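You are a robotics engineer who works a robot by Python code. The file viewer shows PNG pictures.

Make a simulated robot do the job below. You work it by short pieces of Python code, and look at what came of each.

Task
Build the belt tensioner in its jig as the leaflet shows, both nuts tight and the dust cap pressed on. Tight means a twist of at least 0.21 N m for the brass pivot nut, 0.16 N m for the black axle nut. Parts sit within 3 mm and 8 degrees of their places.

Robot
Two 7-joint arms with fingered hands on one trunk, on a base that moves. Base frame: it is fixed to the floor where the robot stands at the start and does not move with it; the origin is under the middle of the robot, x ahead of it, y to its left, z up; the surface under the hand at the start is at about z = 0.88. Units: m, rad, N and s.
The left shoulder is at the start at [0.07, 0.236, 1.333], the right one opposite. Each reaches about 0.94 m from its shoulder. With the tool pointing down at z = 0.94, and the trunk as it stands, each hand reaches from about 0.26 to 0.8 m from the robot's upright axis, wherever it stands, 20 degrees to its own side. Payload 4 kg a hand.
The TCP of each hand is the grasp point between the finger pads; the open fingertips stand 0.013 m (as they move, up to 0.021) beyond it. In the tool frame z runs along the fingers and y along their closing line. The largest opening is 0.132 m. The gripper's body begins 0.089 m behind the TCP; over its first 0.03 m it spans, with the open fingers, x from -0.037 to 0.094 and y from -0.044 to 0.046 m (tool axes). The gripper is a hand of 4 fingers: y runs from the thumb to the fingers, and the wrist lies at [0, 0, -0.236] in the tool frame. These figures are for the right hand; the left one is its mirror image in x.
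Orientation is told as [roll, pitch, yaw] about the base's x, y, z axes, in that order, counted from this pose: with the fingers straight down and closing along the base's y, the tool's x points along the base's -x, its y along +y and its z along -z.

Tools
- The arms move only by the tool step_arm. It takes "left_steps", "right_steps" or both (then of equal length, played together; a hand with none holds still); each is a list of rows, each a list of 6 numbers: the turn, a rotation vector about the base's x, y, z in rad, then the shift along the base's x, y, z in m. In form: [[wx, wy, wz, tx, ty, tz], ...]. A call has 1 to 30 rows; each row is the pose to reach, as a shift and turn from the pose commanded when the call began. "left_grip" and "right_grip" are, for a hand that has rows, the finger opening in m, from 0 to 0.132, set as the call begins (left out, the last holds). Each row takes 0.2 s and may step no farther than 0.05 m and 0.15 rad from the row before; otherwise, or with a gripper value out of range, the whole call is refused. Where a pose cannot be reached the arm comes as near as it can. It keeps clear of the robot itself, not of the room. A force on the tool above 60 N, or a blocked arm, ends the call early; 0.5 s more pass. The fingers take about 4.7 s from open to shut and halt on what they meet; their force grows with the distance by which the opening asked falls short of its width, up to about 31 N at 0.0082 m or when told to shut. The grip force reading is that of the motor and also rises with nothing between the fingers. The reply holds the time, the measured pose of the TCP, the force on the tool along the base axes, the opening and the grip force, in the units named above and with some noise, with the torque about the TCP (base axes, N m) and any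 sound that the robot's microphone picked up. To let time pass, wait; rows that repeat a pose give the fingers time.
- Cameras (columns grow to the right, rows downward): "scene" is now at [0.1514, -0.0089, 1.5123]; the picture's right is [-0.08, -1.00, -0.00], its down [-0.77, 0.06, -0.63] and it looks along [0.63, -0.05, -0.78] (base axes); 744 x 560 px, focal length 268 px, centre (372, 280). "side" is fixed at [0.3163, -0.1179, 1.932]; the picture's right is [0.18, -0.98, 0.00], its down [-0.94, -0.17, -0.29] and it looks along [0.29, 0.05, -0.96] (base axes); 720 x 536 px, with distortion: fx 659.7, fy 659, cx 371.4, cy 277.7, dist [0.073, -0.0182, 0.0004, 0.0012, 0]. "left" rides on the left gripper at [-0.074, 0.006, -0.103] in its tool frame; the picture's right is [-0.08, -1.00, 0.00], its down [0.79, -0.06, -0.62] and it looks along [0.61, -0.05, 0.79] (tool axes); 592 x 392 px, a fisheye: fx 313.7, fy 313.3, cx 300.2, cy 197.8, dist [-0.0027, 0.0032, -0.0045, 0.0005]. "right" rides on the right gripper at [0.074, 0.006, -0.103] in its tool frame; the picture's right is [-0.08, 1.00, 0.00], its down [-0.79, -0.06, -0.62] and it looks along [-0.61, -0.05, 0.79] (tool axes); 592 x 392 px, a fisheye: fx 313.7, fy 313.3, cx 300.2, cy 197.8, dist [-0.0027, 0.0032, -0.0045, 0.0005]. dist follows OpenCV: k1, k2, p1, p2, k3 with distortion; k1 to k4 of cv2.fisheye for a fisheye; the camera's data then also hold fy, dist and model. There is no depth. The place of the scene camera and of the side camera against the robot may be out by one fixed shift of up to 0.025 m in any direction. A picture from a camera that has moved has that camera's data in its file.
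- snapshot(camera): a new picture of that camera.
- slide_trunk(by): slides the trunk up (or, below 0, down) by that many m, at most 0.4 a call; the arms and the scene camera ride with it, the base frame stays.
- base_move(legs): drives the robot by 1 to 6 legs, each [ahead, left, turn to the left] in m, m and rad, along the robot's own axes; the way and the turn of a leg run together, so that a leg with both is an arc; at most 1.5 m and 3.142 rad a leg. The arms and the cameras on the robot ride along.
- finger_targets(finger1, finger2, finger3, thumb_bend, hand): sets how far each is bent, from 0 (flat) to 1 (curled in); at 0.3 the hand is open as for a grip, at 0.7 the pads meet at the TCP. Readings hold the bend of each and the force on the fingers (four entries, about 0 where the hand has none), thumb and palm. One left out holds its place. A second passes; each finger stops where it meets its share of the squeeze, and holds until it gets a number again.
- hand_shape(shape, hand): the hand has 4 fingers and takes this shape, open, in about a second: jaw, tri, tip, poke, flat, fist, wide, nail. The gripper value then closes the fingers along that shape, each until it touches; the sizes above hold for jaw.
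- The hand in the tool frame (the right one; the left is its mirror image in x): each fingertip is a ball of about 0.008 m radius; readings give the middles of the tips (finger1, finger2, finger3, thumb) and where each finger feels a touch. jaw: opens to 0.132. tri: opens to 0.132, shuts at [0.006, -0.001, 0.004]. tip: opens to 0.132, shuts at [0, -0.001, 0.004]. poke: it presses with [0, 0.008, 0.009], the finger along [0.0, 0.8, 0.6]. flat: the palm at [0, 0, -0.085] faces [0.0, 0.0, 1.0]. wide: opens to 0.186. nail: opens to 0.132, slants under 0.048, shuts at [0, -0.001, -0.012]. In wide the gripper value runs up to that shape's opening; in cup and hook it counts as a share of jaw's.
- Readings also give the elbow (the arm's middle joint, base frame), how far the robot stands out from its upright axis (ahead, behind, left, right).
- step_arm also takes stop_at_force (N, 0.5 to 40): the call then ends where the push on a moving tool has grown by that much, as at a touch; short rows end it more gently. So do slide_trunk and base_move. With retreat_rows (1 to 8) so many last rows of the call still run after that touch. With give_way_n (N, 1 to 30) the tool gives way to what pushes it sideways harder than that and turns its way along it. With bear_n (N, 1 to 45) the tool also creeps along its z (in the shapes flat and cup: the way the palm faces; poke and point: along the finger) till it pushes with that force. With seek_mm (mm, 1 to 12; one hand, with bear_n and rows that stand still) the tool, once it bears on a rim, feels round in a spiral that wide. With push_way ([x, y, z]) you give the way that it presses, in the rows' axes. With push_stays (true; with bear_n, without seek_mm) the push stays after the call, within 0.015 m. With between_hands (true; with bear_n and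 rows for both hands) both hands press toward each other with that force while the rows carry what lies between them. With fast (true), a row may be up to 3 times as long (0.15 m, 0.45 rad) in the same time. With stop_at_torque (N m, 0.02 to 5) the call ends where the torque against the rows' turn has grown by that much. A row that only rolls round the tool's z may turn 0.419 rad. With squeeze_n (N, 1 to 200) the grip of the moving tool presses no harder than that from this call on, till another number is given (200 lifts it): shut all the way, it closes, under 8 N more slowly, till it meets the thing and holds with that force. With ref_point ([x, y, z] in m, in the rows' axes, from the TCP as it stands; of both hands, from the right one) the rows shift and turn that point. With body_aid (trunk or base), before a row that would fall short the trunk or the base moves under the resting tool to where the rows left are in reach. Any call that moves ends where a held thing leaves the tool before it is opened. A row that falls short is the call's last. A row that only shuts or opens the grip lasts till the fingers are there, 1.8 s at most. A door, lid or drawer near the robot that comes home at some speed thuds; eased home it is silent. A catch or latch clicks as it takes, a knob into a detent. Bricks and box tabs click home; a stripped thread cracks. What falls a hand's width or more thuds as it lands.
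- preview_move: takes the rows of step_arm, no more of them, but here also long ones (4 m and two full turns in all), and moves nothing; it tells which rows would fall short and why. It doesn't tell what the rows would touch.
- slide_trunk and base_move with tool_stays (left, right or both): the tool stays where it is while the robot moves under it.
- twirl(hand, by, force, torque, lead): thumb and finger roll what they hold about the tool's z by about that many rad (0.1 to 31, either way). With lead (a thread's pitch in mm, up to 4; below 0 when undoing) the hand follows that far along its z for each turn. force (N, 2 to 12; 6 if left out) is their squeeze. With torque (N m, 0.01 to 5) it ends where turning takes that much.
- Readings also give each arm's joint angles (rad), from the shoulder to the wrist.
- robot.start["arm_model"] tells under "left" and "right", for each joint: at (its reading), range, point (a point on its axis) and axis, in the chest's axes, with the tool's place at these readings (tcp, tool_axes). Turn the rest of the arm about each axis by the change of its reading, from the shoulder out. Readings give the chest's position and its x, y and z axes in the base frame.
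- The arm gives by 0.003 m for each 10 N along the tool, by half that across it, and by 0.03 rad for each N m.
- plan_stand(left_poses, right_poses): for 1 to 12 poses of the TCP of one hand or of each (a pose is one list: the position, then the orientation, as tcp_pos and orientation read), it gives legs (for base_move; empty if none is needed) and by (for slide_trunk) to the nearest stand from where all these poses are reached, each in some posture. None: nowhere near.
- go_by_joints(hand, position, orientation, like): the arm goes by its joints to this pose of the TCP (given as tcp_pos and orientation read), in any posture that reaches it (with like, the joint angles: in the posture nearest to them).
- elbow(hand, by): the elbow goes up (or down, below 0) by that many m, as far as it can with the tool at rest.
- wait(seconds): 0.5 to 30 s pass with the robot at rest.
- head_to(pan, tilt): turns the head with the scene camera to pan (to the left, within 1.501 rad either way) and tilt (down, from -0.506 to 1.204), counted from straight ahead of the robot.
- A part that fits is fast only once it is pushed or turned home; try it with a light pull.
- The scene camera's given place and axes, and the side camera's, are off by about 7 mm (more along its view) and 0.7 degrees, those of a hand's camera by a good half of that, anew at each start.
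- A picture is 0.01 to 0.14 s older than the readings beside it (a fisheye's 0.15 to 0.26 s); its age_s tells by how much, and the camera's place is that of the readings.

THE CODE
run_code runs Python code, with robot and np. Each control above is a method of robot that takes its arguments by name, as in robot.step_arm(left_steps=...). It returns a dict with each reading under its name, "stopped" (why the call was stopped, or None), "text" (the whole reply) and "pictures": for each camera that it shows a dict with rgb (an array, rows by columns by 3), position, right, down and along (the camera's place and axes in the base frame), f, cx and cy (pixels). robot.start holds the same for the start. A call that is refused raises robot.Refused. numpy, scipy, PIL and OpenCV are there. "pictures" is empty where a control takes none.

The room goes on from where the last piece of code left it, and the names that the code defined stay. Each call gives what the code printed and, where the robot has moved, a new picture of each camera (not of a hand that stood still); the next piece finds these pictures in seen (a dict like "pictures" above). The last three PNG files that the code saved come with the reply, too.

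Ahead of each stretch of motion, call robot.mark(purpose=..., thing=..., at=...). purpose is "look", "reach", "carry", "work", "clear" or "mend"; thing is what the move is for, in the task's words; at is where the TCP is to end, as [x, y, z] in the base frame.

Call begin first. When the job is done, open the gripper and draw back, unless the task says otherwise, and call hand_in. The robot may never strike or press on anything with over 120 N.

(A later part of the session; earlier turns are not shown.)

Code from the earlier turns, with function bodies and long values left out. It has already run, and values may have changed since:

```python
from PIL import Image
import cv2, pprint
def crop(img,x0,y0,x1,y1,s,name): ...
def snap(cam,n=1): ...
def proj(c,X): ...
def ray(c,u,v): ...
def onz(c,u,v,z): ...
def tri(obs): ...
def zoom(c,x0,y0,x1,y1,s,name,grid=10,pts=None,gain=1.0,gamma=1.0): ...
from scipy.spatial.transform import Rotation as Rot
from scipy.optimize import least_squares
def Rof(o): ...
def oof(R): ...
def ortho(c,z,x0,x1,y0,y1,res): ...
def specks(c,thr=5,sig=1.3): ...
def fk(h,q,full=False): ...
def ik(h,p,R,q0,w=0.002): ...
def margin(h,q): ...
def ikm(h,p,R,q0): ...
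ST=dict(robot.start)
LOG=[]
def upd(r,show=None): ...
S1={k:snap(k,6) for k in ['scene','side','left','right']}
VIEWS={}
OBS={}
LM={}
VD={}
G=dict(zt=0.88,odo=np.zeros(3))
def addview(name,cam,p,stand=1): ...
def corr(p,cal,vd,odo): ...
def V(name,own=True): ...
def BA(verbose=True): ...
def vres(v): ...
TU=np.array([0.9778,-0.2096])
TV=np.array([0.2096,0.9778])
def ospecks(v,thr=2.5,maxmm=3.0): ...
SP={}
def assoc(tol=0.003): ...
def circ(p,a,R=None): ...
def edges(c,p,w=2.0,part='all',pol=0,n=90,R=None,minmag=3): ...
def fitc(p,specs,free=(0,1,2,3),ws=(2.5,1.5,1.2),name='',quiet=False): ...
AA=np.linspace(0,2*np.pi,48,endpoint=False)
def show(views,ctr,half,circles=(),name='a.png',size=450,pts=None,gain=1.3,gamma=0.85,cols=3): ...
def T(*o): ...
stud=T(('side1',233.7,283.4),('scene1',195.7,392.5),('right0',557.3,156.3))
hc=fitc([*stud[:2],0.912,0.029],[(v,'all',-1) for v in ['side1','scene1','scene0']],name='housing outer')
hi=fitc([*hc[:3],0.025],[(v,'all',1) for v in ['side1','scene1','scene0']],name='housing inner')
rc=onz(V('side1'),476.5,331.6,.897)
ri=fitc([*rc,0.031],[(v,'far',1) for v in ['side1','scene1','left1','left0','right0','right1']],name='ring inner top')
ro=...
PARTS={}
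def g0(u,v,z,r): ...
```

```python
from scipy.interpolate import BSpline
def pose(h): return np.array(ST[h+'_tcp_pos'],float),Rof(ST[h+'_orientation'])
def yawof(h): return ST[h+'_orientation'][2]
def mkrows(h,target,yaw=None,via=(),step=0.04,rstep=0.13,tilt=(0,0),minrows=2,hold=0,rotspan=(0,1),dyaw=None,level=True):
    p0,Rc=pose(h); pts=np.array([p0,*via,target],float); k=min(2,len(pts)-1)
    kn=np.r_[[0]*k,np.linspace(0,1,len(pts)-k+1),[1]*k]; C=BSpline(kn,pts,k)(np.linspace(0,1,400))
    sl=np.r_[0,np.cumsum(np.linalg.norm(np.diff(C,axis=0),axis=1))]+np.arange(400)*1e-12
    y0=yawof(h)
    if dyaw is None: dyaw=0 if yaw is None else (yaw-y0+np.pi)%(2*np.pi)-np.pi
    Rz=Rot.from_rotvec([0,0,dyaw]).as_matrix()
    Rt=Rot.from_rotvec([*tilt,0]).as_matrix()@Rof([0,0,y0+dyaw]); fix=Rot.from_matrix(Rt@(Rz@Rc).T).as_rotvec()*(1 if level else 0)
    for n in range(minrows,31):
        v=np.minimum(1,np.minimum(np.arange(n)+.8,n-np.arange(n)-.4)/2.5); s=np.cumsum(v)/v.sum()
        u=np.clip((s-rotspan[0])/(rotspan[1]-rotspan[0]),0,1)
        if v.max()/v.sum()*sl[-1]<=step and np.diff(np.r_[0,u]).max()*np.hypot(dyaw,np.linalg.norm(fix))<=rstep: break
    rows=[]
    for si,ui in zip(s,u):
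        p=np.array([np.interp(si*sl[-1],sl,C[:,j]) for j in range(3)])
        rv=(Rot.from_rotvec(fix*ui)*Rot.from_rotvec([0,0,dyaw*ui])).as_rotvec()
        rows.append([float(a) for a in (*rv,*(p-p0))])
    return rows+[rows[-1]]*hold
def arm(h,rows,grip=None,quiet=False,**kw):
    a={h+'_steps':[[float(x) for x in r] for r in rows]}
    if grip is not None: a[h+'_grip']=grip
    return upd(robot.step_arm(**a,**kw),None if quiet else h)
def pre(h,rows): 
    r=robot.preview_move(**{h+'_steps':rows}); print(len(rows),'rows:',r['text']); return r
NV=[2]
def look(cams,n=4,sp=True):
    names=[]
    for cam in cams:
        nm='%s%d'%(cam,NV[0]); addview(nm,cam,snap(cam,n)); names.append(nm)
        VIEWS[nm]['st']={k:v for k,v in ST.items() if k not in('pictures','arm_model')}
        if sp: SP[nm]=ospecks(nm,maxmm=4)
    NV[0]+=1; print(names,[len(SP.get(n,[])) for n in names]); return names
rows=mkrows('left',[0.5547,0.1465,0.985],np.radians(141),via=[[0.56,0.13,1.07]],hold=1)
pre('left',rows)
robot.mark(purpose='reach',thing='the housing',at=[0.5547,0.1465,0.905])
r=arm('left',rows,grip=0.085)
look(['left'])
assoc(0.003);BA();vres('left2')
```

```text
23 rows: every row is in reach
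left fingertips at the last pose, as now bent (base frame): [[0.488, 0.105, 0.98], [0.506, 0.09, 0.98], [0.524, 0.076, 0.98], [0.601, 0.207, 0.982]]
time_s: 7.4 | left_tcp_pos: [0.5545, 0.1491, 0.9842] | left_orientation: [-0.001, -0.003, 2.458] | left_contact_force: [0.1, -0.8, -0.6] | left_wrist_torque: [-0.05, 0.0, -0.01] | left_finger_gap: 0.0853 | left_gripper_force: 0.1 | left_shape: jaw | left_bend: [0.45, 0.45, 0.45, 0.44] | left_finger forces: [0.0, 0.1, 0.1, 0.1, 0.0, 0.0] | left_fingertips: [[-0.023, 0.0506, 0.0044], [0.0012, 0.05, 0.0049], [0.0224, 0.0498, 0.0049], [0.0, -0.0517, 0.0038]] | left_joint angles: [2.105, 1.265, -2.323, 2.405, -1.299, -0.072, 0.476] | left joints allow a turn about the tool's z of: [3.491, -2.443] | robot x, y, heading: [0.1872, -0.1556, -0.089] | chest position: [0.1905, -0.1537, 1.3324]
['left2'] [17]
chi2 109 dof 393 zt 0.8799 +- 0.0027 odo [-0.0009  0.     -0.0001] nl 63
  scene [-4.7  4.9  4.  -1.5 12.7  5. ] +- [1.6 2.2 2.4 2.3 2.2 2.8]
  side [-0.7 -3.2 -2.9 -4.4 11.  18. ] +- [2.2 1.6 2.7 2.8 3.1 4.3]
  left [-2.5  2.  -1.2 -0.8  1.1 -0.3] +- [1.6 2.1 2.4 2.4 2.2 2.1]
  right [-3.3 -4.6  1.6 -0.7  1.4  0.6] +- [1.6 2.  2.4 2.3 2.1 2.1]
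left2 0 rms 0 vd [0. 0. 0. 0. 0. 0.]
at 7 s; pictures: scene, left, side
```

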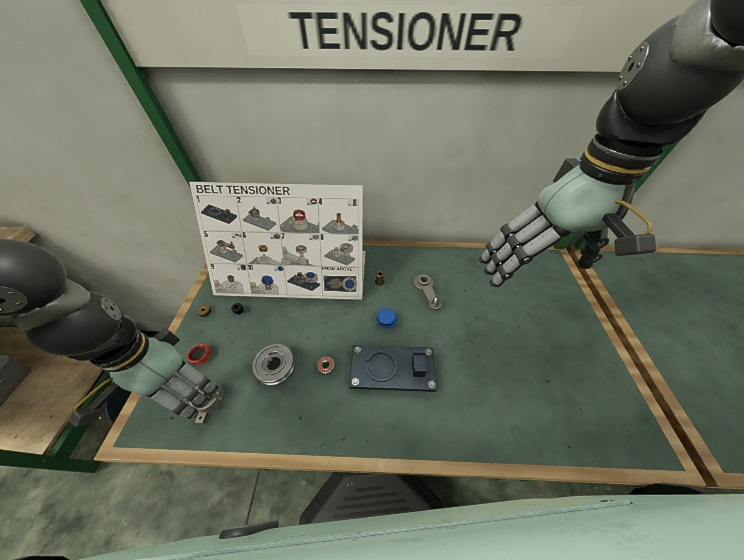

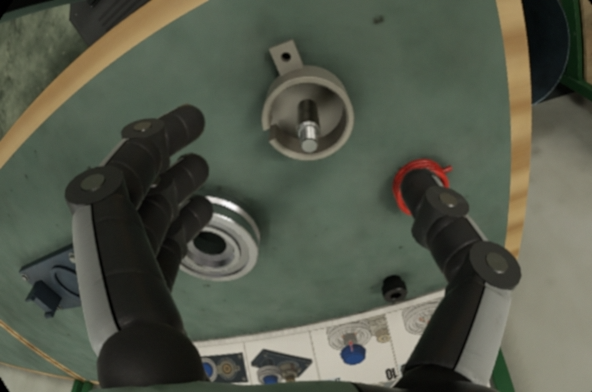

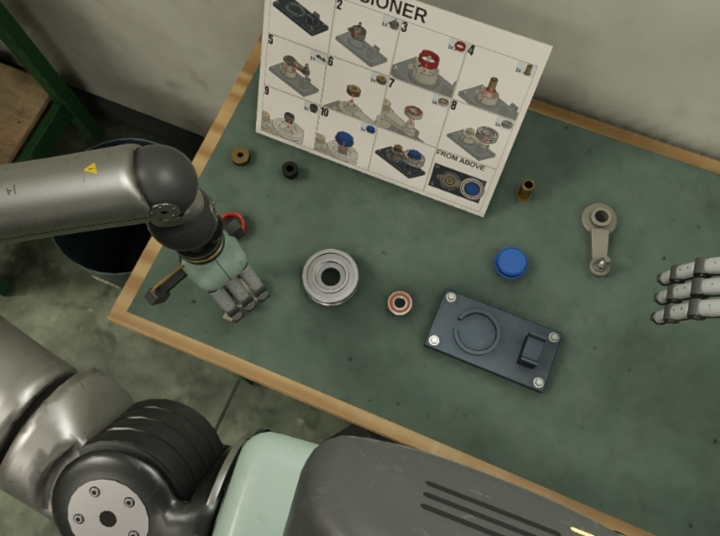

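```python
def prealign(v,rad=0.015):
    c=V(v); A=np.array([onz(c,u,w,G['zt']) for u,w,_,_ in SP[v]]).reshape(-1,3)
    B=np.array([LM[l] for l in LM if l.startswith('s_')])
    D=(B[None]-A[:,None]).reshape(-1,3); D=D[np.linalg.norm(D,axis=1)<rad]
    if len(D)==0: print(v,'no match'); return
    near=np.linalg.norm(D[:,None]-D[None],axis=2)<0.0018; i=near.sum(1).argmax()
    sh=D[near[i]].mean(0); print(v,'shift',sh,'votes',near[i].sum(),'of',len(A))
    if near[i].sum()>=2: VD[v]=VD[v]+np.r_[0,0,0,sh]
prealign('left2')
OBS['left2']['tab']=np.array([286,57.5,1.0])
assoc(0.003);BA();assoc(0.0025);BA();vres('left2')
hc=fitc(hc,[(v,'all',-1) for v in ['side1','scene1','scene0']],name='housing outer')
hc2=fitc(hc,[('left2','all',-1)],ws=(4,2,1.5),name='housing outer left')
hc=fitc(hc2,[(v,'all',-1) for v in ['side1','scene1','scene0','left2']],name='housing outer')
hi=fitc([*hc[:3],0.025],[('left2','all',1)],free=(0,1,3),name='housing inner')
show(['left2'],hc,0.065,[hc,hi,[*hc[:2],G['zt'],hc[3]],[*hc[:2],G['zt']+.06,0.005]],'a.png',size=900)
zoom(V('left2'),380,145,470,225,10,'b.png')
zoom(V('left2'),0,0,592,392,2,'c.png',grid=50,pts=list(proj(V('left2'),np.array([LM[l] for l in LM])))+list(proj(V('left2'),pose('left')[0]+np.array(ST['left_fingertips'])@pose('left')[1].T)))
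print(LM['tab'])
```

```text
left2 shift [-0.0065 -0.0031  0.    ] votes 13 of 17
chi2 138 dof 427 zt 0.878 +- 0.0022 odo [-0.0013  0.0011 -0.0002] nl 66
  scene [-5.3  5.8  5.3 -3.4 10.4  4.9] +- [1.4 2.  2.2 1.1 1.6 1.9]
  side [-1.7 -3.2 -1.2 -5.6  7.1 15.3] +- [1.9 1.5 2.5 1.6 2.2 2.9]
  left [-1.2  1.2 -0.1 -2.3 -1.5 -2.6] +- [1.2 1.8 2.2 0.6 1.3 1.6]
  right [-2.8 -5.4  2.9 -0.4  3.2  1.7] +- [1.5 1.9 2.2 1.4 1.6 1.8]
chi2 130 dof 425 zt 0.8779 +- 0.0022 odo [-0.0014  0.0012 -0.0002] nl 65
  scene [-5.3  5.8  5.3 -3.3 10.4  4.8] +- [1.4 2.  2.2 1.1 1.6 1.9]
  side [-1.7 -3.2 -1.2 -5.6  7.1 15.1] +- [1.9 1.5 2.5 1.6 2.2 2.9]
  left [-1.3  1.2 -0.1 -2.3 -1.6 -2.6] +- [1.2 1.8 2.2 0.6 1.3 1.6]
  right [-2.8 -5.4  2.9 -0.5  3.3  1.6] +- [1.5 1.9 2.2 1.4 1.6 1.8]
left2 17 rms 0.39 vd [ 0.5  0.2  0.5 -0.1  0.   0.2]
housing outer [0.5583 0.1498 0.9065 0.029 ] n [88, 87, 86] med 0.09 inl 0.98
housing outer left [  6.212   -3.2733 -14.0752   2.4274] n [86] med 0.17 inl 0.94
housing outer [  6.911   -3.6973 -15.9261   2.7228] n [9, 16, 7, 85] med 0.19 inl 0.83
housing inner [  6.8358  -3.7207 -15.9261   0.1   ] n [56] med 0.1 inl 0.91
[0.5202 0.159  0.8853]
at 7 s; pictures: a.png, b.png, c.png
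```

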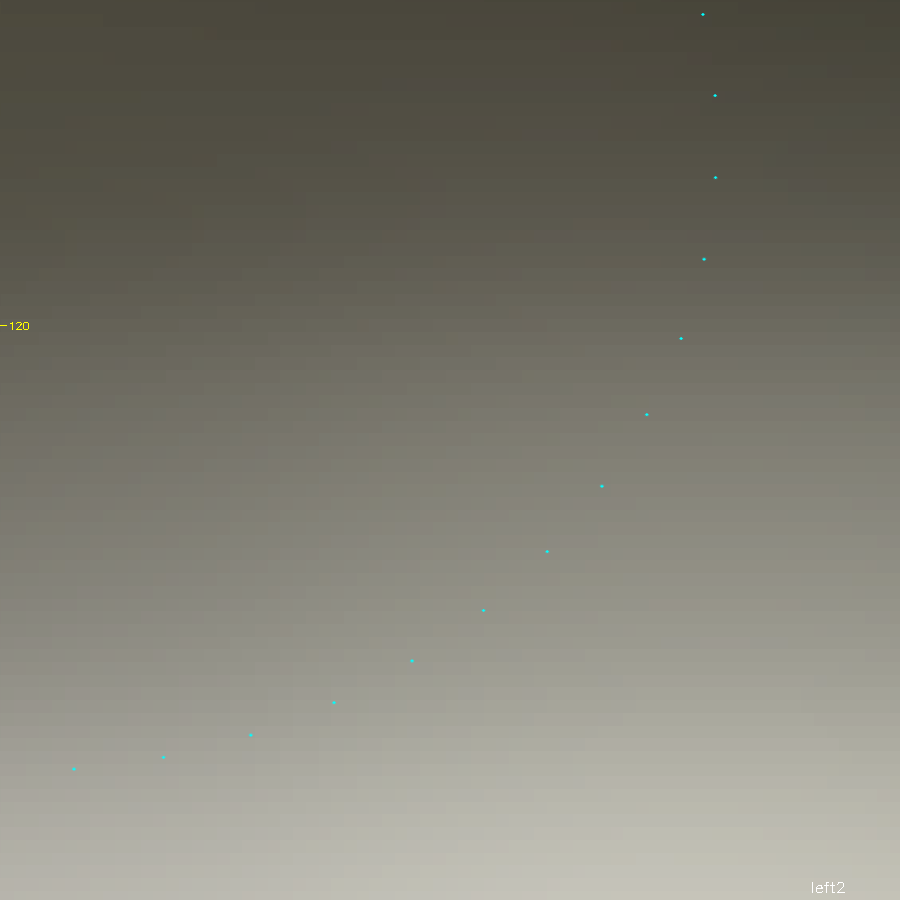

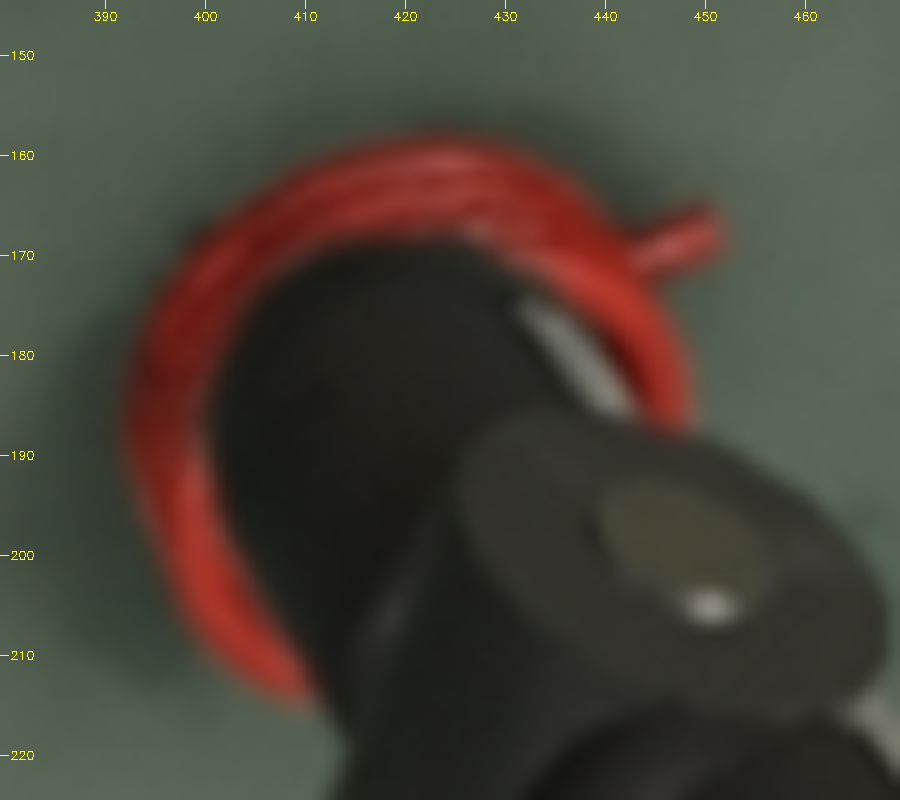

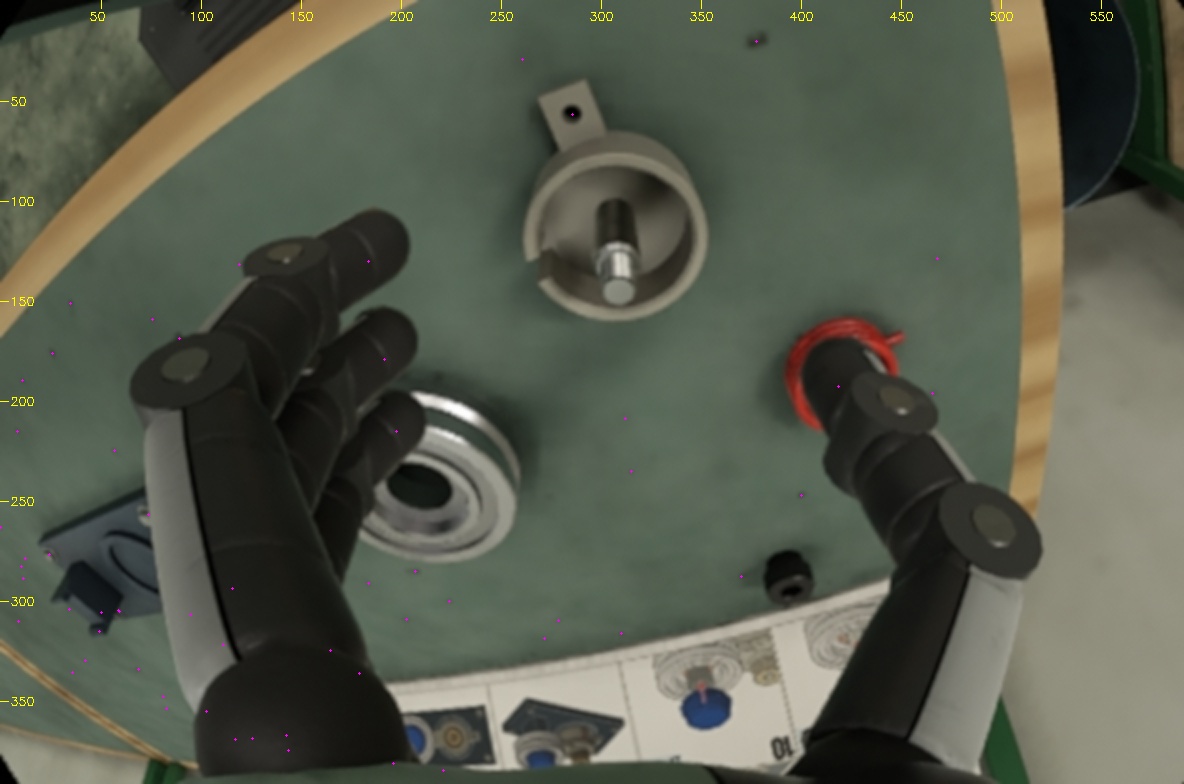

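```python
hc=fitc([0.5583,0.1498,0.9065,0.029],[(v,'all',-1) for v in ['side1','scene1','scene0','left2']],name='housing outer')
hcl=fitc(hc,[(V('left2',False),'all',-1)],free=(0,1,3),name='housing outer, left only')
hi=fitc([*hc[:3],0.025],[('left2','all',1)],free=(0,1,3),name='housing inner')
hb=fitc([*hc[:2],G['zt'],hc[3]],[('left2','near',0)],free=(2,),name='housing bottom')
hs=fitc([*hc[:2],G['zt']+.06,.005],[('left2','far',-1)],free=(2,3),name='stud')
show(['left2'],hc,0.065,[hc,hi,hb,hs],'a.png',size=900)
ri=fitc([0.5602,-0.2315,0.8950,0.031],[(v,'far',1) for v in ['side1','scene1','left1','left0','right0','right1']],name='ring inner top')
ro=fitc([*ri[:3],0.036],[(v,'near',-1) for v in ['side1','scene1','left1','left0','right0','right1']],name='ring outer top')
for l in ['b1','b2','b3','b4','tab']: print(l,LM[l])
d=LM['tab']-hc[:3]; print(np.degrees(np.arctan2(d[1],d[0])))
d=LM['b1']+LM['b2']-LM['b3']-LM['b4']; print(np.degrees(np.arctan2(d[1],d[0])))
```

```text
housing outer [0.558  0.1497 0.9069 0.029 ] n [88, 87, 85, 87] med 0.12 inl 0.99
housing outer, left only [0.558  0.1496 0.9069 0.0291] n [86] med 0.17 inl 0.94
housing inner [0.5574 0.1498 0.9069 0.0248] n [86] med 0.19 inl 0.84
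housing bottom [0.558  0.1497 0.8781 0.029 ] n [34] med 0.14 inl 1.0
stud [0.558  0.1497 0.9398 0.0042] n [45] med 0.14 inl 0.98
ring inner top [ 0.5596 -0.2332  0.8949  0.0314] n [45, 42, 45, 45, 37, 37] med 0.13 inl 0.92
ring outer top [ 0.5597 -0.2334  0.8959  0.036 ] n [41, 44, 36, 38, 42, 45] med 0.09 inl 0.99
b1 [ 0.6097 -0.1854  0.8912]
b2 [ 0.5343 -0.1693  0.8928]
b3 [ 0.5742 -0.3529  0.8902]
b4 [ 0.4981 -0.3364  0.8934]
tab [0.5202 0.159  0.8853]
166.11646420698412
77.88634851197999
at 7 s; pictures: a.png
```

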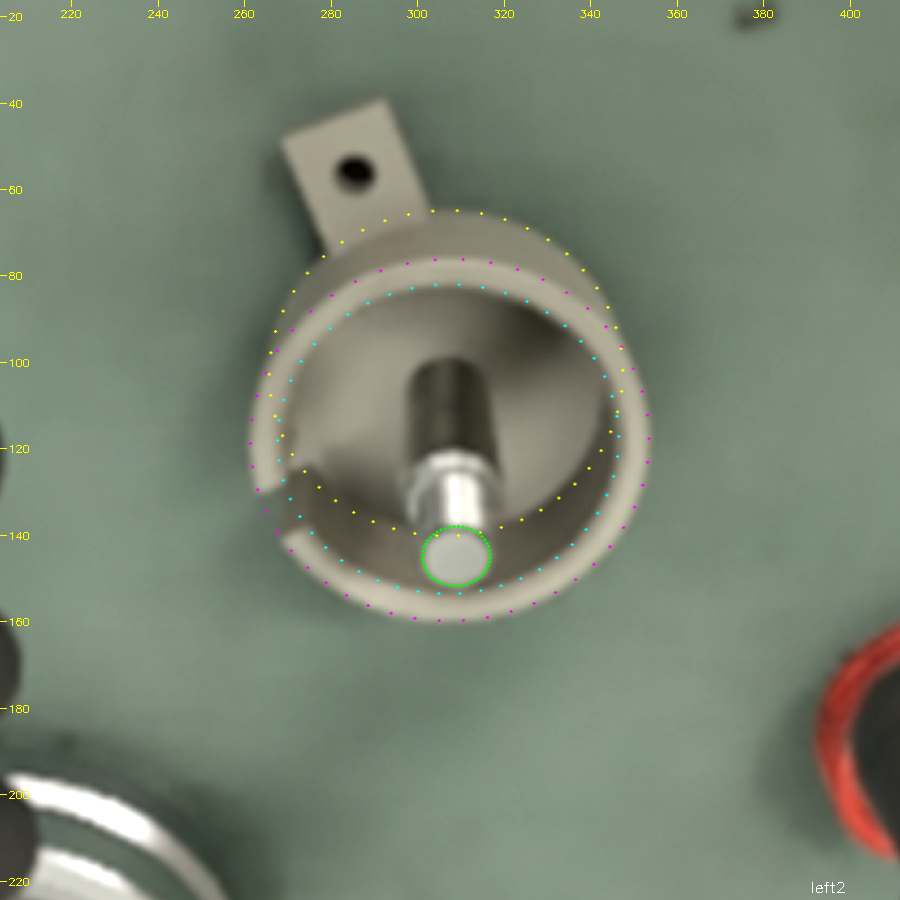

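```python
rows=mkrows('left',[0.558,0.1497,0.9025],via=[[0.558,0.1497,0.95]],step=0.025)
r=arm('left',rows)
Z=[[0]*6]
r=arm('left',Z*2,grip=0.0,squeeze_n=12)
n=look(['left'])
```

```text
time_s: 9.6 | left_tcp_pos: [0.5574, 0.1496, 0.9038] | left_orientation: [0.0, -0.004, 2.456] | left_contact_force: [-1.0, 0.5, 0.5] | left_wrist_torque: [0.0, 0.0, -0.01] | left_finger_gap: 0.0853 | left_gripper_force: 0.0 | left_shape: jaw | left_bend: [0.45, 0.45, 0.45, 0.44] | left_finger forces: [0.0, 0.1, 0.0, 0.0, 0.0, 0.0] | left_fingertips: [[-0.023, 0.0506, 0.0044], [0.0012, 0.05, 0.0049], [0.0224, 0.0498, 0.0049], [0.0, -0.0517, 0.0038]] | left_joint angles: [1.703, 1.234, -2.185, 2.269, -1.159, -0.272, 0.368] | left joints allow a turn about the tool's z of: [3.316, -2.618] | robot x, y, heading: [0.1872, -0.1556, -0.089] | chest position: [0.1907, -0.1539, 1.3328]
time_s: 12.5 | left_tcp_pos: [0.5574, 0.1499, 0.9038] | left_orientation: [0.0, -0.004, 2.456] | left_contact_force: [0.3, -0.5, 0.0] | left_mean force: [0.01, -0.07, 0.1] | left_wrist_torque: [-0.02, 0.0, -0.01] | left_finger_gap: 0.0467 | left_gripper_force: 12.1 | left_shape: jaw | left_bend: [0.61, 0.55, 0.6, 0.53] | left_finger forces: [3.7, 3.0, 4.1, 0.1, 11.1, 0.1] | left_fingertips: [[-0.0232, 0.0227, 0.0053], [0.0005, 0.0331, 0.0059], [0.023, 0.0246, 0.005], [0.0007, -0.0382, 0.0036]] | left_touch: [[-0.019, 0.0177, 0.0049], [-0.0004, 0.0259, 0.005], [0.0196, 0.02, 0.0048], [0.0002, -0.0311, 0.0035]] | left_joint angles: [1.703, 1.236, -2.185, 2.269, -1.161, -0.272, 0.367] | left joints allow a turn about the tool's z of: [3.316, -2.618] | robot x, y, heading: [0.1872, -0.1556, -0.089] | chest position: [0.1908, -0.1538, 1.3328]
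['left3'] [5]
at 13 s; pictures: scene, left, side
```

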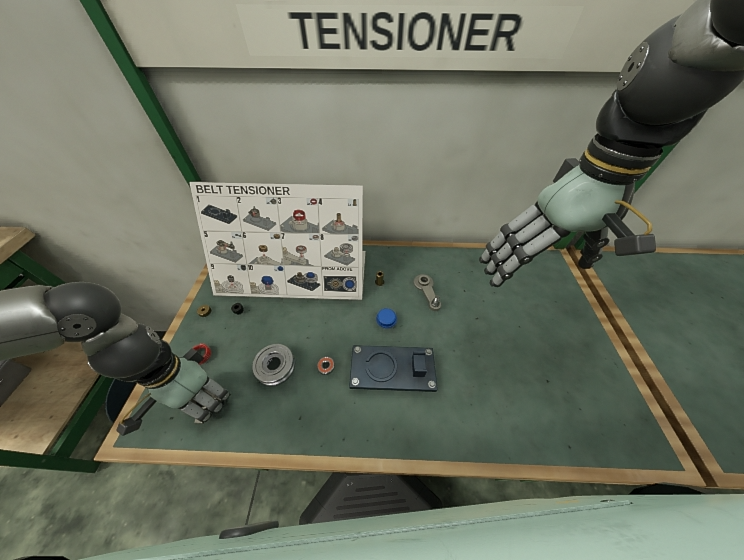

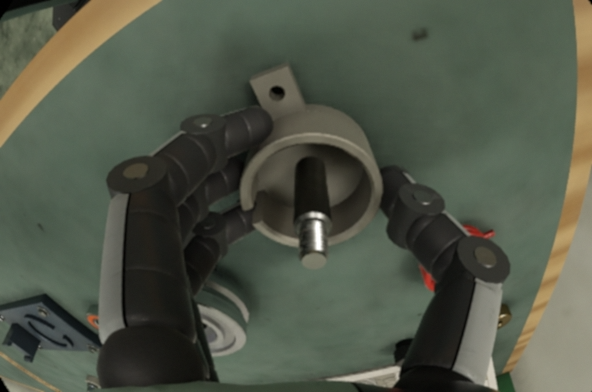

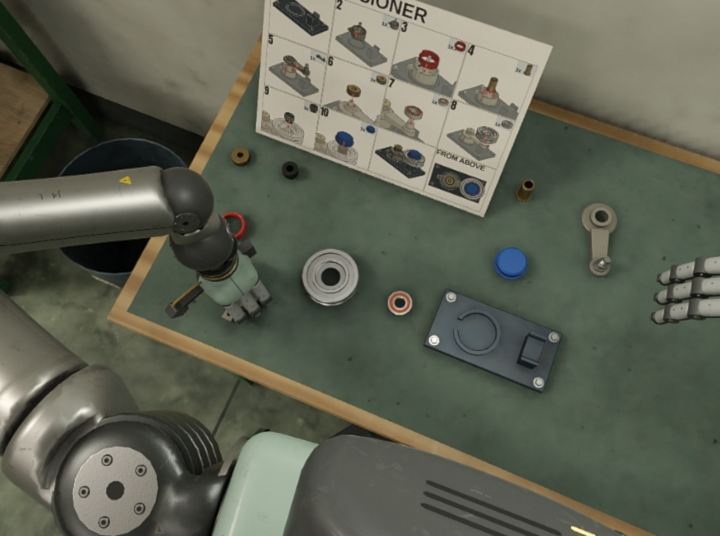

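```python
def totool(h,X,st=None):
    st=st or ST
    return (np.array(X[:3])-np.array(st[h+'_tcp_pos']))@Rof(st[h+'_orientation'])
def fromtool(h,x,st=None):
    st=st or ST
    return np.array(st[h+'_tcp_pos'])+np.array(x)@Rof(st[h+'_orientation']).T
def dark(c,u,v,r=6):
    L=c['rgb'].astype(float).mean(2)
    for i in range(3):
        U,W=int(round(u)),int(round(v)); pt=L[W-r:W+r+1,U-r:U+r+1]; yy,xx=np.mgrid[-r:r+1,-r:r+1]; m=xx**2+yy**2<=r*r
        w=np.clip((pt[m].max()+pt[m].min())/2-pt,0,15)*m; u=U+(w*xx).sum()/w.sum(); v=W+(w*yy).sum()/w.sum()
    return u,v
OBS['left2']['tab']=np.array([*dark(VIEWS['left2'],286,56,7),.3])
prealign('left3');assoc(0.0025);BA();vres('left3')
c=V('left3',False)
g=fromtool('left',[0.001,-0.0026,0]); 
h3=fitc([g[0],g[1],G['zt']+.029,0.029],[(c,'all',-1)],free=(0,1),ws=(6,3,2),name='rim')
h3b=fitc(h3,[(c,'all',-1)],free=(0,1,2),ws=(3,2),name='rim free z')
hb=fitc([*h3[:2],G['zt'],.029],[(c,'near',0)],free=(0,1),ws=(4,2),name='bottom')
hs=fitc([*h3[:2],G['zt']+.062,.0042],[(c,'far',-1)],free=(0,1),ws=(5,2),name='stud')
tb=onz(c,*dark(c,277,93,12),G['zt']+.007)
print([totool('left',x) for x in (h3,hb,hs,tb)]); d=tb-h3[:3]; print(np.degrees(np.arctan2(d[1],d[0])),np.hypot(*d[:2]))
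show([c],h3,0.06,[h3,hb,hs],'a.png',size=900)
```

```text
left3 shift [-0.0031  0.0029 -0.    ] votes 2 of 5
chi2 141 dof 429 zt 0.8799 +- 0.0021 odo [-0.0002  0.0002 -0.0003] nl 65
  scene [-5.4  6.   5.4 -4.5 10.3  6.9] +- [1.4 2.  2.2 1.1 1.5 1.8]
  side [-1.8 -3.1 -1.1 -5.9  6.5 19.4] +- [1.9 1.5 2.5 1.6 2.1 2.6]
  left [-1.3  0.9 -0.2 -2.5 -0.9 -2. ] +- [1.2 1.8 2.2 0.6 1.3 1.6]
  right [-2.7 -5.4  2.9  1.9  3.2  2.1] +- [1.5 1.9 2.2 1.2 1.6 1.7]
left3 2 rms 0.23 vd [ 0.4  0.6  0.3 -0.2  0.4 -0.6]
rim [0.5599 0.1483 0.9089 0.029 ] n [81] med 0.25 inl 0.75
rim free z [0.5598 0.1483 0.9093 0.029 ] n [80] med 0.16 inl 0.82
bottom [0.5603 0.1482 0.8799 0.029 ] n [25] med 0.14 inl 0.88
stud [0.56   0.1482 0.9419 0.0042] n [45] med 0.19 inl 0.8
[array([ 0.003 , -0.0003, -0.0051]), array([ 0.0034, -0.0005,  0.0239]), array([ 0.0029, -0.0003, -0.0381]), array([-0.0327,  0.0159,  0.017 ])]
165.19623093853602 0.03928726627587084
at 13 s; pictures: a.png
```

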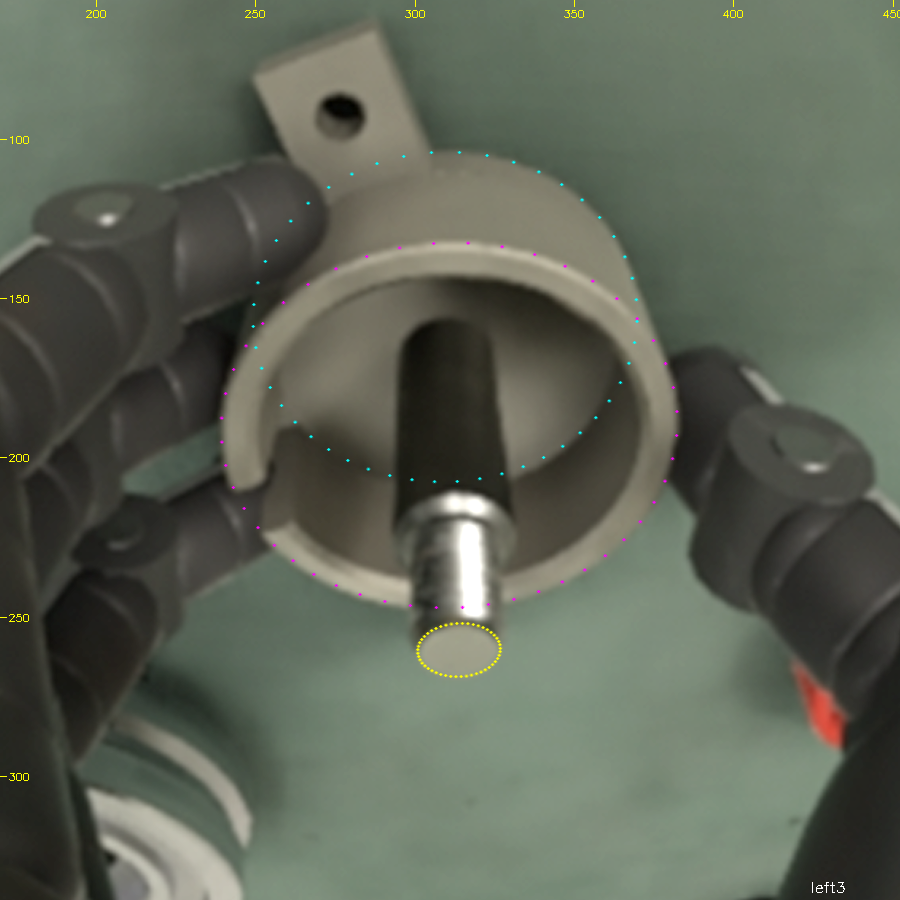

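```python
for v in ['left2','left3']:
    c=V(v,False); print(v,VIEWS[v]['age_s'],VIEWS[v]['position'],totool('left',VIEWS[v]['position'],VIEWS[v]['st']),VD[v]*1000)
    B=np.array([LM[l] for l in LM if l.startswith('s_')])
    for u,w,d,mm in SP[v]:
        X=onz(c,u,w,G['zt']); j=np.linalg.norm(B-X,axis=1).argmin(); print('  ',round(u,1),round(w,1),round(d,1),X[:2],((B[j]-X)*1000)[:2].round(1))
zoom(V('left3'),0,0,592,392,2,'c.png',grid=50,gain=1.6,pts=list(proj(V('left3',False),np.array([LM[l] for l in LM])))+list(proj(V('left3',False),fromtool('left',ST['left_fingertips']))))
for v in VIEWS: vres(v)
```

```text
left2 0.208 [0.4931 0.1915 1.0873] [-0.0747  0.0058 -0.1029] [-0.3604 -0.0989  0.1472  0.1383 -0.4416  0.7409]
   310.2 316.5 2.7 [ 0.7905 -0.0018] [ 0.9 -0.8]
   372.5 292.0 4.2 [0.7882 0.0878] [-8.7  1. ]
   371.4 287.1 7.7 [0.7779 0.0911] [ 1.6 -2.3]
   278.8 309.8 2.7 [ 0.7544 -0.0247] [ 0.7 -0.9]
   400.2 247.0 12.1 [0.7334 0.1451] [ 1.3 -0.7]
   202.6 309.4 6.4 [ 0.7031 -0.1116] [ 1.3 -1.5]
   224.2 300.1 5.7 [ 0.7013 -0.0686] [ 1.2 -1.3]
   315.2 235.3 2.8 [0.6685 0.0842] [ 1. -1.]
   183.5 291.4 4.0 [ 0.6619 -0.1016] [ 0.7 -1. ]
   468.3 128.8 2.9 [0.6429 0.2482] [ 0.7 -0.3]
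   378.0 20.0 25.3 [0.533 0.222] [ 0.3 -0.4]
   260.7 29.3 2.8 [0.4968 0.1555] [-0.  -0.7]
   56.7 224.9 5.0 [ 0.4944 -0.1589] [ 0.2 -1.7]
   25.8 176.0 11.8 [ 0.4307 -0.1276] [-0.2 -2. ]
   8.5 215.0 4.9 [ 0.4307 -0.2298] [-0.1 -2.3]
   35.1 151.4 7.7 [ 0.4273 -0.0831] [-0.2 -1.7]
   11.0 190.0 5.3 [ 0.4203 -0.1745] [-0.2 -2. ]
left3 0.21 [0.4968 0.1897 1.0072] [-0.0725  0.0076 -0.1031] [ 0.4098  0.5912  0.2786 -0.2006  0.4196 -0.5894]
   317.5 307.8 3.0 [0.6709 0.082 ] [-1.5  1.3]
   314.0 282.8 2.7 [0.6418 0.0976] [-1.1  1. ]
   419.4 35.0 24.7 [0.5342 0.2205] [-0.9  1.1]
   21.4 275.9 3.5 [ 0.4958 -0.1637] [-1.2  3.1]
   40.0 226.3 16.3 [ 0.486  -0.0459] [-1.   2.1]
scene0 37 rms 0.15 vd [ 0.2 -0.3  0.2  0.2  0.1 -0.1]
side0 34 rms 0.11 vd [0. 0. 0. 0. 0. 0.]
left0 12 rms 0.29 vd [-0.3  0.7 -0.8 -0.2  0.1  0.4]
right0 42 rms 0.17 vd [-0.5 -0.6  0.2  0.1 -0.2  0.4]
scene1 60 rms 0.42 vd [-0.2  0.4 -0.3 -0.2 -0.1  0.1]
side1 36 rms 0.09 vd [0. 0. 0. 0. 0. 0.]
left1 19 rms 0.24 vd [-0.1 -0.2  0.4  0.2 -0.1 -0.5]
right1 23 rms 0.35 vd [ 0.4  0.4 -0.6  0.   0.2 -0.4]
left2 17 rms 0.34 vd [-0.4 -0.1  0.1  0.1 -0.4  0.7]
left3 2 rms 0.23 vd [ 0.4  0.6  0.3 -0.2  0.4 -0.6]
at 13 s; pictures: c.png
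```

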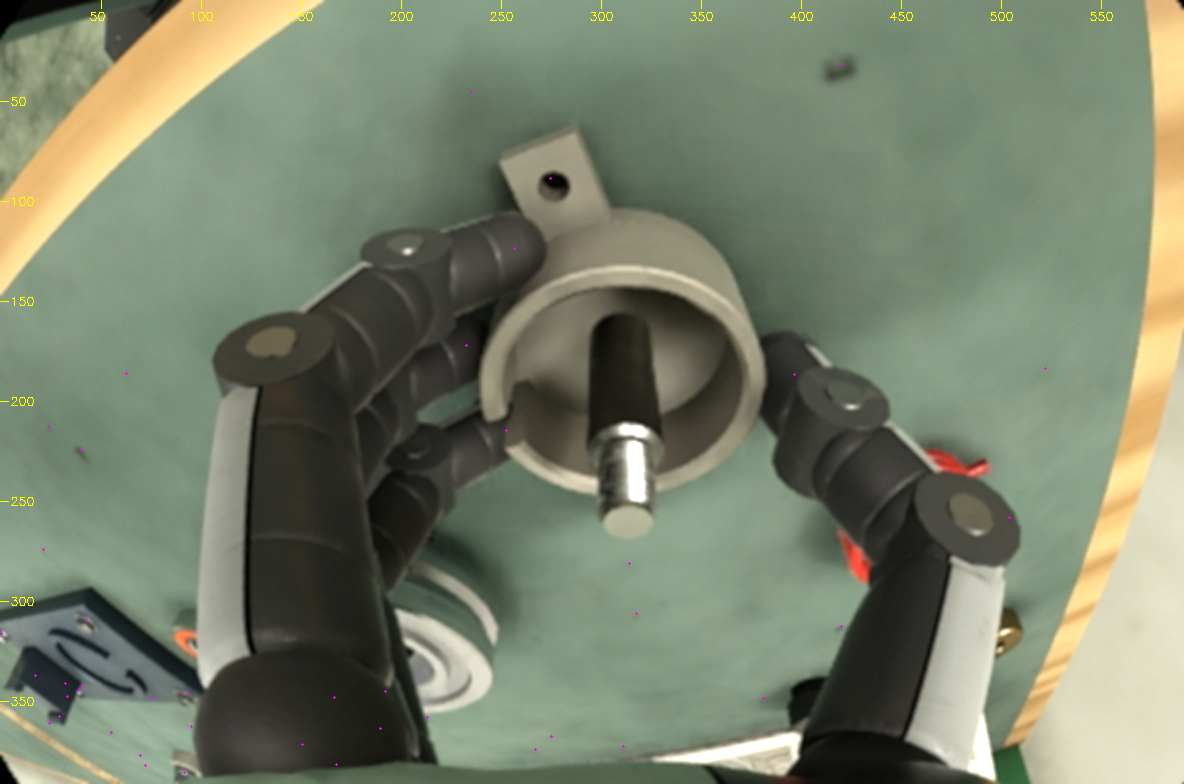

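```python
for k in ['left','right','scene','side']:
    VIEWS[k+'0']['st']={a:b for a,b in robot.start.items() if a not in('pictures','arm_model')}; VIEWS[k+'1']['st']=LOG[0]
MOUNT={}
for h in ['left','right']:
    Rs=[];ps=[]
    for v in VIEWS:
        if VIEWS[v]['cam']==h:
            p=VIEWS[v]; p.setdefault('given',(p['position'],p['R']))
            Rs.append(Rof(p['st'][h+'_orientation']).T@p['given'][1]); ps.append(totool(h,p['given'][0],p['st']))
    Rm=Rot.from_matrix(Rs).mean()
    for R_,p_ in zip(Rs,ps): print(h,p_,(Rot.from_matrix(R_)*Rm.inv()).as_rotvec())
    MOUNT[h]=(np.array([-0.074 if h=='left' else 0.074,0.006,-0.103]),Rm.as_matrix())
def usetcp(flag):
    for v,p in VIEWS.items():
        h=p['cam']
        if h in MOUNT:
            p.setdefault('given',(p['position'],p['R']))
            if flag: p['position']=fromtool(h,MOUNT[h][0],p['st']); p['R']=Rof(p['st'][h+'_orientation'])@MOUNT[h][1]
            else: p['position'],p['R']=p['given']
assoc(0.0025);BA()
for v in VIEWS: vres(v)
usetcp(True);BA()
for v in VIEWS: vres(v)
print(seen['left']['position'],VIEWS['left3']['given'][0],r['pictures'].keys(),r['pictures']['left']['position'] if 'left' in r['pictures'] else None)
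```

```text
left [-0.0728  0.005  -0.1024] [-0.0009 -0.0012 -0.0015]
left [-0.0727  0.0056 -0.1033] [0.0023 0.     0.001 ]
left [-0.0747  0.0058 -0.1029] [-0.0011 -0.0001  0.0009]
left [-0.0725  0.0076 -0.1031] [-0.0003  0.0013 -0.0005]
right [ 0.0736  0.0052 -0.1017] [-0.0006  0.0013 -0.0009]
right [ 0.0739  0.0042 -0.1018] [ 0.0006 -0.0013  0.0009]
chi2 146 dof 435 zt 0.8796 +- 0.002 odo [-0.0004  0.0003 -0.0002] nl 65
  scene [-5.3  6.1  5.4 -4.2 10.2  6.7] +- [1.4 2.  2.2 1.  1.5 1.8]
  side [-1.7 -3.  -1.1 -5.8  6.5 18.7] +- [1.9 1.5 2.5 1.6 2.1 2.5]
  left [-1.5  1.1  0.3 -2.4 -1.3 -2.3] +- [1.1 1.8 2.1 0.6 1.3 1.6]
  right [-2.8 -5.5  3.   1.4  3.3  2.1] +- [1.5 1.9 2.2 1.1 1.6 1.7]
scene0 37 rms 0.15 vd [ 0.2 -0.3  0.1  0.2  0.1 -0.1]
side0 34 rms 0.11 vd [0. 0. 0. 0. 0. 0.]
left0 12 rms 0.28 vd [-0.1  0.7 -0.6 -0.2  0.1  0.4]
right0 42 rms 0.17 vd [-0.5 -0.5  0.2  0.  -0.2  0.4]
scene1 60 rms 0.42 vd [-0.2  0.4 -0.2 -0.2 -0.1  0.1]
side1 36 rms 0.09 vd [0. 0. 0. 0. 0. 0.]
left1 19 rms 0.24 vd [ 0.2 -0.3  0.6  0.2 -0.1 -0.5]
right1 23 rms 0.35 vd [ 0.4  0.4 -0.5  0.   0.2 -0.4]
left2 17 rms 0.35 vd [-0.6  0.   0.5  0.5 -0.7  0.6]
left3 5 rms 0.1 vd [ 0.9  0.1 -0.4 -0.5  0.7 -0.5]
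chi2 132 dof 435 zt 0.8797 +- 0.002 odo [-0.0007  0.0006  0.0008] nl 65
  scene [-5.4  5.5  6.1 -4.   9.3  6.1] +- [1.4 2.  2.2 1.  1.5 1.8]
  side [-1.5 -4.6 -0.8 -4.6  5.8 17.2] +- [1.9 1.5 2.5 1.6 2.1 2.5]
  left [-1.   0.9  0.5 -2.  -0.7 -2.7] +- [1.1 1.8 2.1 0.6 1.3 1.6]
  right [-2.7 -5.3  3.6  0.   3.5  3.3] +- [1.5 1.9 2.2 1.1 1.6 1.7]
scene0 37 rms 0.15 vd [ 0.1 -0.3 -0.3  0.1  0.  -0. ]
side0 34 rms 0.11 vd [0. 0. 0. 0. 0. 0.]
left0 12 rms 0.29 vd [ 0.4  0.1  0.1 -0.  -0.  -0.1]
right0 42 rms 0.17 vd [ 0.2  0.4  0.7 -0.1  0.   0.3]
scene1 60 rms 0.42 vd [-0.   0.4  0.2 -0.1 -0.   0. ]
side1 36 rms 0.09 vd [0. 0. 0. 0. 0. 0.]
left1 19 rms 0.24 vd [-1.   0.5 -0.5  0.   0.  -0.1]
right1 23 rms 0.37 vd [-0.4 -0.5 -1.1  0.2 -0.  -0.3]
left2 17 rms 0.32 vd [-0.3  0.8  0.1  0.1  0.4  0.6]
left3 5 rms 0.09 vd [ 0.2 -0.2  0.3 -0.1 -0.4 -0.4]
[0.4968 0.1897 1.0072] [0.4968 0.1897 1.0072] dict_keys([]) None
at 13 s; pictures: none, as the robot has not moved
```

```python
def settle(h,t=0.5):
    a=dict(ST); upd(robot.wait(seconds=t))
    print('settle',a[h+'_tcp_pos'],ST[h+'_tcp_pos'],a[h+'_orientation'],ST[h+'_orientation'],'F',ST.get(h+'_mean force'),ST[h+'_contact_force'])
def look(cams,n=4,sp=True,ba=True):
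    names=[]
    for cam in cams:
        nm='%s%d'%(cam,NV[0]); addview(nm,cam,snap(cam,n)); names.append(nm)
        VIEWS[nm]['st']={k:v for k,v in ST.items() if k not in('pictures','arm_model')}
        usetcp(True)
        if sp: SP[nm]=ospecks(nm,maxmm=4)
    NV[0]+=1
    if sp and ba:
        assoc(0.003);BA()
        for nm in names: vres(nm)
    else: print(names)
    return names
c=V('left3',False)
h3=fitc([0.559,0.150,G['zt']+.029,0.029],[(c,'all',-1)],free=(0,1),ws=(6,3,2),name='rim')
hb=fitc([*h3[:2],G['zt'],.029],[(c,'near',0)],free=(0,1),ws=(4,2),name='bottom')
th=fitc([*onz(c,276.5,93,G['zt']+.007),.0028],[(c,'all',1)],free=(0,1,3),name='tab hole')
hin=totool('left',(h3+hb)/2); d=th-h3; tabrel=np.arctan2(d[1],d[0])-yawof('left'); print(hin,np.degrees(tabrel),np.degrees(np.arctan2(d[1],d[0])))
ro=fitc([0.559,-0.233,G['zt']+.018,0.036],[(v,'near',-1) for v in ['side1','scene1','left1','left0','right0','right1']],name='ring outer top')
d=LM['b1']+LM['b2']-LM['b3']-LM['b4']; JA=np.arctan2(d[1],d[0]); print(np.degrees(JA))
yw=JA-tabrel
tgt=np.r_[ro[:2]-(Rof([0,0,yw])@hin)[:2],0.938]
p0=pose('left')[0]
rows=mkrows('left',tgt,yw,via=[[p0[0],p0[1],0.945],[p0[0],p0[1]-0.04,0.98],[tgt[0],tgt[1]+.02,0.98]],rotspan=(0.06,0.95))
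pre('left',rows)
robot.mark(purpose='carry',thing='the housing',at=[float(tgt[0]),float(tgt[1]),0.916])
r=arm('left',rows); settle('left')
n=look(['left'])
```

```text
rim [0.5601 0.1509 0.9087 0.029 ] n [83] med 0.39 inl 0.58
bottom [0.5605 0.1511 0.8797 0.029 ] n [23] med 0.14 inl 0.83
tab hole [0.5224 0.1601 0.8867 0.0032] n [90] med 0.08 inl 1.0
[ 0.0016 -0.0027  0.0096] 25.530891209889564 166.24932569401975
ring outer top [ 0.5607 -0.2321  0.8978  0.0359] n [41, 44, 36, 38, 42, 45] med 0.08 inl 1.0
77.8560540250422
16 rows: every row is in reach
left fingertips at the last pose, as now bent (base frame): [[0.555, -0.199, 0.933], [0.532, -0.211, 0.933], [0.525, -0.234, 0.933], [0.589, -0.254, 0.935]]
time_s: 16.9 | left_tcp_pos: [0.5567, -0.2311, 0.9374] | left_orientation: [-0.004, 0.009, 0.916] | left_contact_force: [0.6, -0.8, -1.8] | left_wrist_torque: [-0.02, 0.03, 0.01] | left_finger_gap: 0.0466 | left_gripper_force: 12.4 | left_shape: jaw | left_bend: [0.61, 0.55, 0.6, 0.53] | left_finger forces: [3.8, 3.2, 4.1, 0.0, 11.1, 0.0] | left_fingertips: [[-0.0232, 0.0227, 0.0053], [0.0005, 0.0331, 0.0059], [0.023, 0.0246, 0.005], [0.0007, -0.0382, 0.0036]] | left_touch: [[-0.0196, 0.0184, 0.0058], [-0.0004, 0.0263, 0.0053], [0.0197, 0.0202, 0.0055], [-0.0011, -0.0314, 0.0032]] | left_joint angles: [1.686, 0.033, -1.946, 1.908, -1.175, -0.014, -0.284] | left joints allow a turn about the tool's z of: [2.967, -3.316] | robot x, y, heading: [0.1872, -0.1556, -0.089] | chest position: [0.1907, -0.156, 1.3309]
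settle [0.5567, -0.2311, 0.9374] [0.5569, -0.2311, 0.9374] [-0.004, 0.009, 0.916] [-0.003, 0.007, 0.919] F [-0.27, 0.03, -1.69] [0.7, -0.4, -1.5]
chi2 150 dof 455 zt 0.8788 +- 0.002 odo [-0.0012  0.0011  0.001 ] nl 66
  scene [-4.9  5.5  6.9 -3.2  9.7  4.9] +- [1.4 1.5 1.5 0.8 1.5 1.6]
  side [-0.6 -4.9 -0.1 -4.   7.  14.9] +- [1.8 1.4 1.4 1.4 2.  2.1]
  left [-0.7  0.2  1.3 -1.5 -0.9 -3.1] +- [0.9 1.1 1.3 0.4 1.2 1.5]
  right [-3.1 -5.7  4.4 -1.3  3.1  2.8] +- [1.4 1.4 1.5 0.8 1.4 1.6]
left4 9 rms 0.11 vd [ 0.2  0.5 -0.9  0.2  0.2  0.5]
at 17 s; pictures: scene, left, side
```

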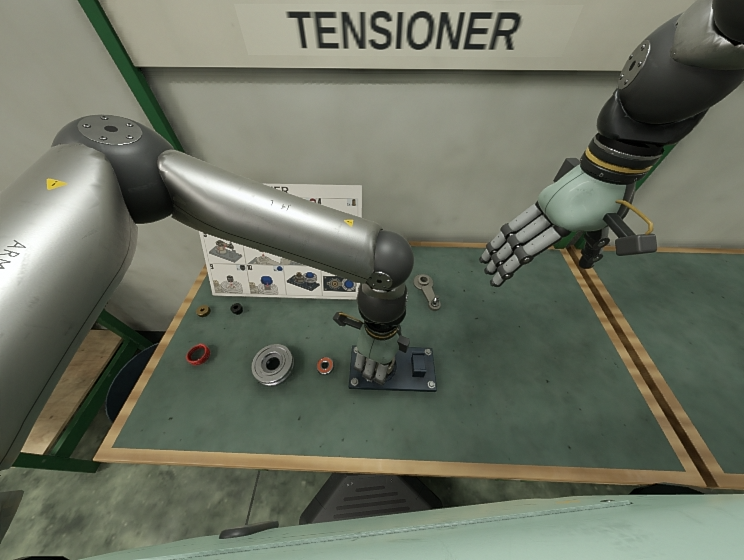

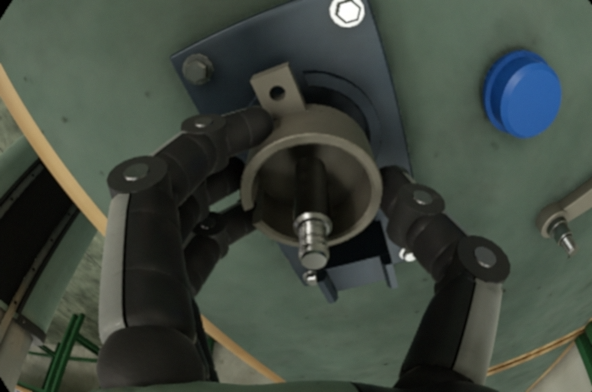

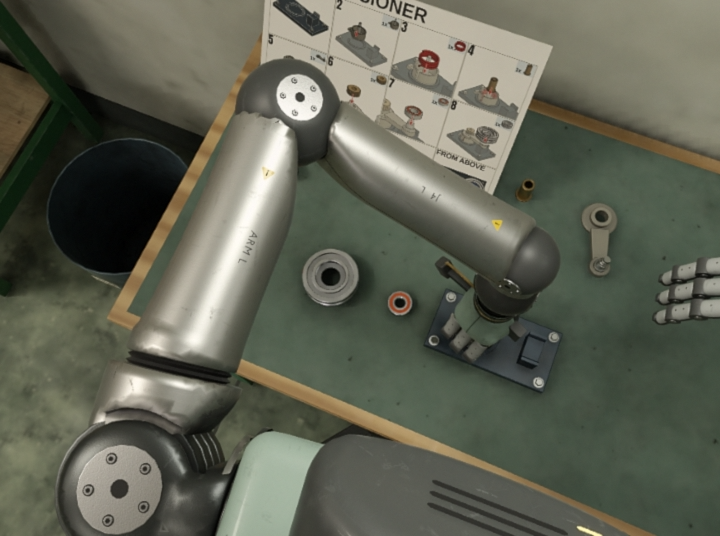

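```python
c=V('left4'); g=fromtool('left',[0.0016,-0.0027,-0.005])
h4=fitc([*g,0.029],[(c,'all',-1)],free=(0,1,2),ws=(4,2,1.5),name='rim')
hb=fitc([*h4[:2],h4[2]-.029,.029],[(c,'near',0)],free=(0,1),ws=(4,2),name='bottom')
hs=fitc([*h4[:2],h4[2]+.033,.0042],[(c,'far',-1)],free=(0,1),ws=(5,2),name='stud')
th=fitc([*onz(c,276.5,93,h4[2]-.022),.0030],[(c,'all',1)],free=(0,1,3),name='tab hole')
d=th-h4; print('tab angle',np.degrees(np.arctan2(d[1],d[0])))
ro=fitc([*ro[:2],G['zt']+.018,0.036],[(v,'near',-1) for v in ['side1','scene1','left1','left0','right0','right1']],name='ring outer top')
d=LM['b1']+LM['b2']-LM['b3']-LM['b4']; JA=np.arctan2(d[1],d[0]); print(np.degrees(JA))
ja=np.array([np.cos(JA),np.sin(JA),0]); jb=np.array([-np.sin(JA),np.cos(JA),0])
gap=np.array([ro[:3]+ja*t+jb*s for t in np.linspace(.028,.036,6) for s in(-.009,.009)])
show([c],(h4+ro)/2,0.07,[h4,ro,[*ro[:3],.03],gap,hb],'a.png',size=1000,gain=1.8,gamma=.7)
show(['left1','right1','left0'],ro,0.05,[ro,[*ro[:3],.03],gap],'b.png',gain=1.8)
```

```text
rim [ 0.5589 -0.2328  0.9442  0.029 ] n [74] med 0.24 inl 0.68
bottom [ 0.559  -0.2333  0.9152  0.029 ] n [31] med 0.2 inl 0.81
stud [ 0.5591 -0.2325  0.9772  0.0042] n [45] med 0.16 inl 0.96
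tab hole [ 0.5673 -0.1952  0.9222  0.0031] n [90] med 0.07 inl 1.0
tab angle 77.39453644289107
ring outer top [ 0.5604 -0.2329  0.897   0.036 ] n [41, 44, 36, 38, 42, 45] med 0.08 inl 1.0
77.80939839953605
at 17 s; pictures: a.png, b.png
```

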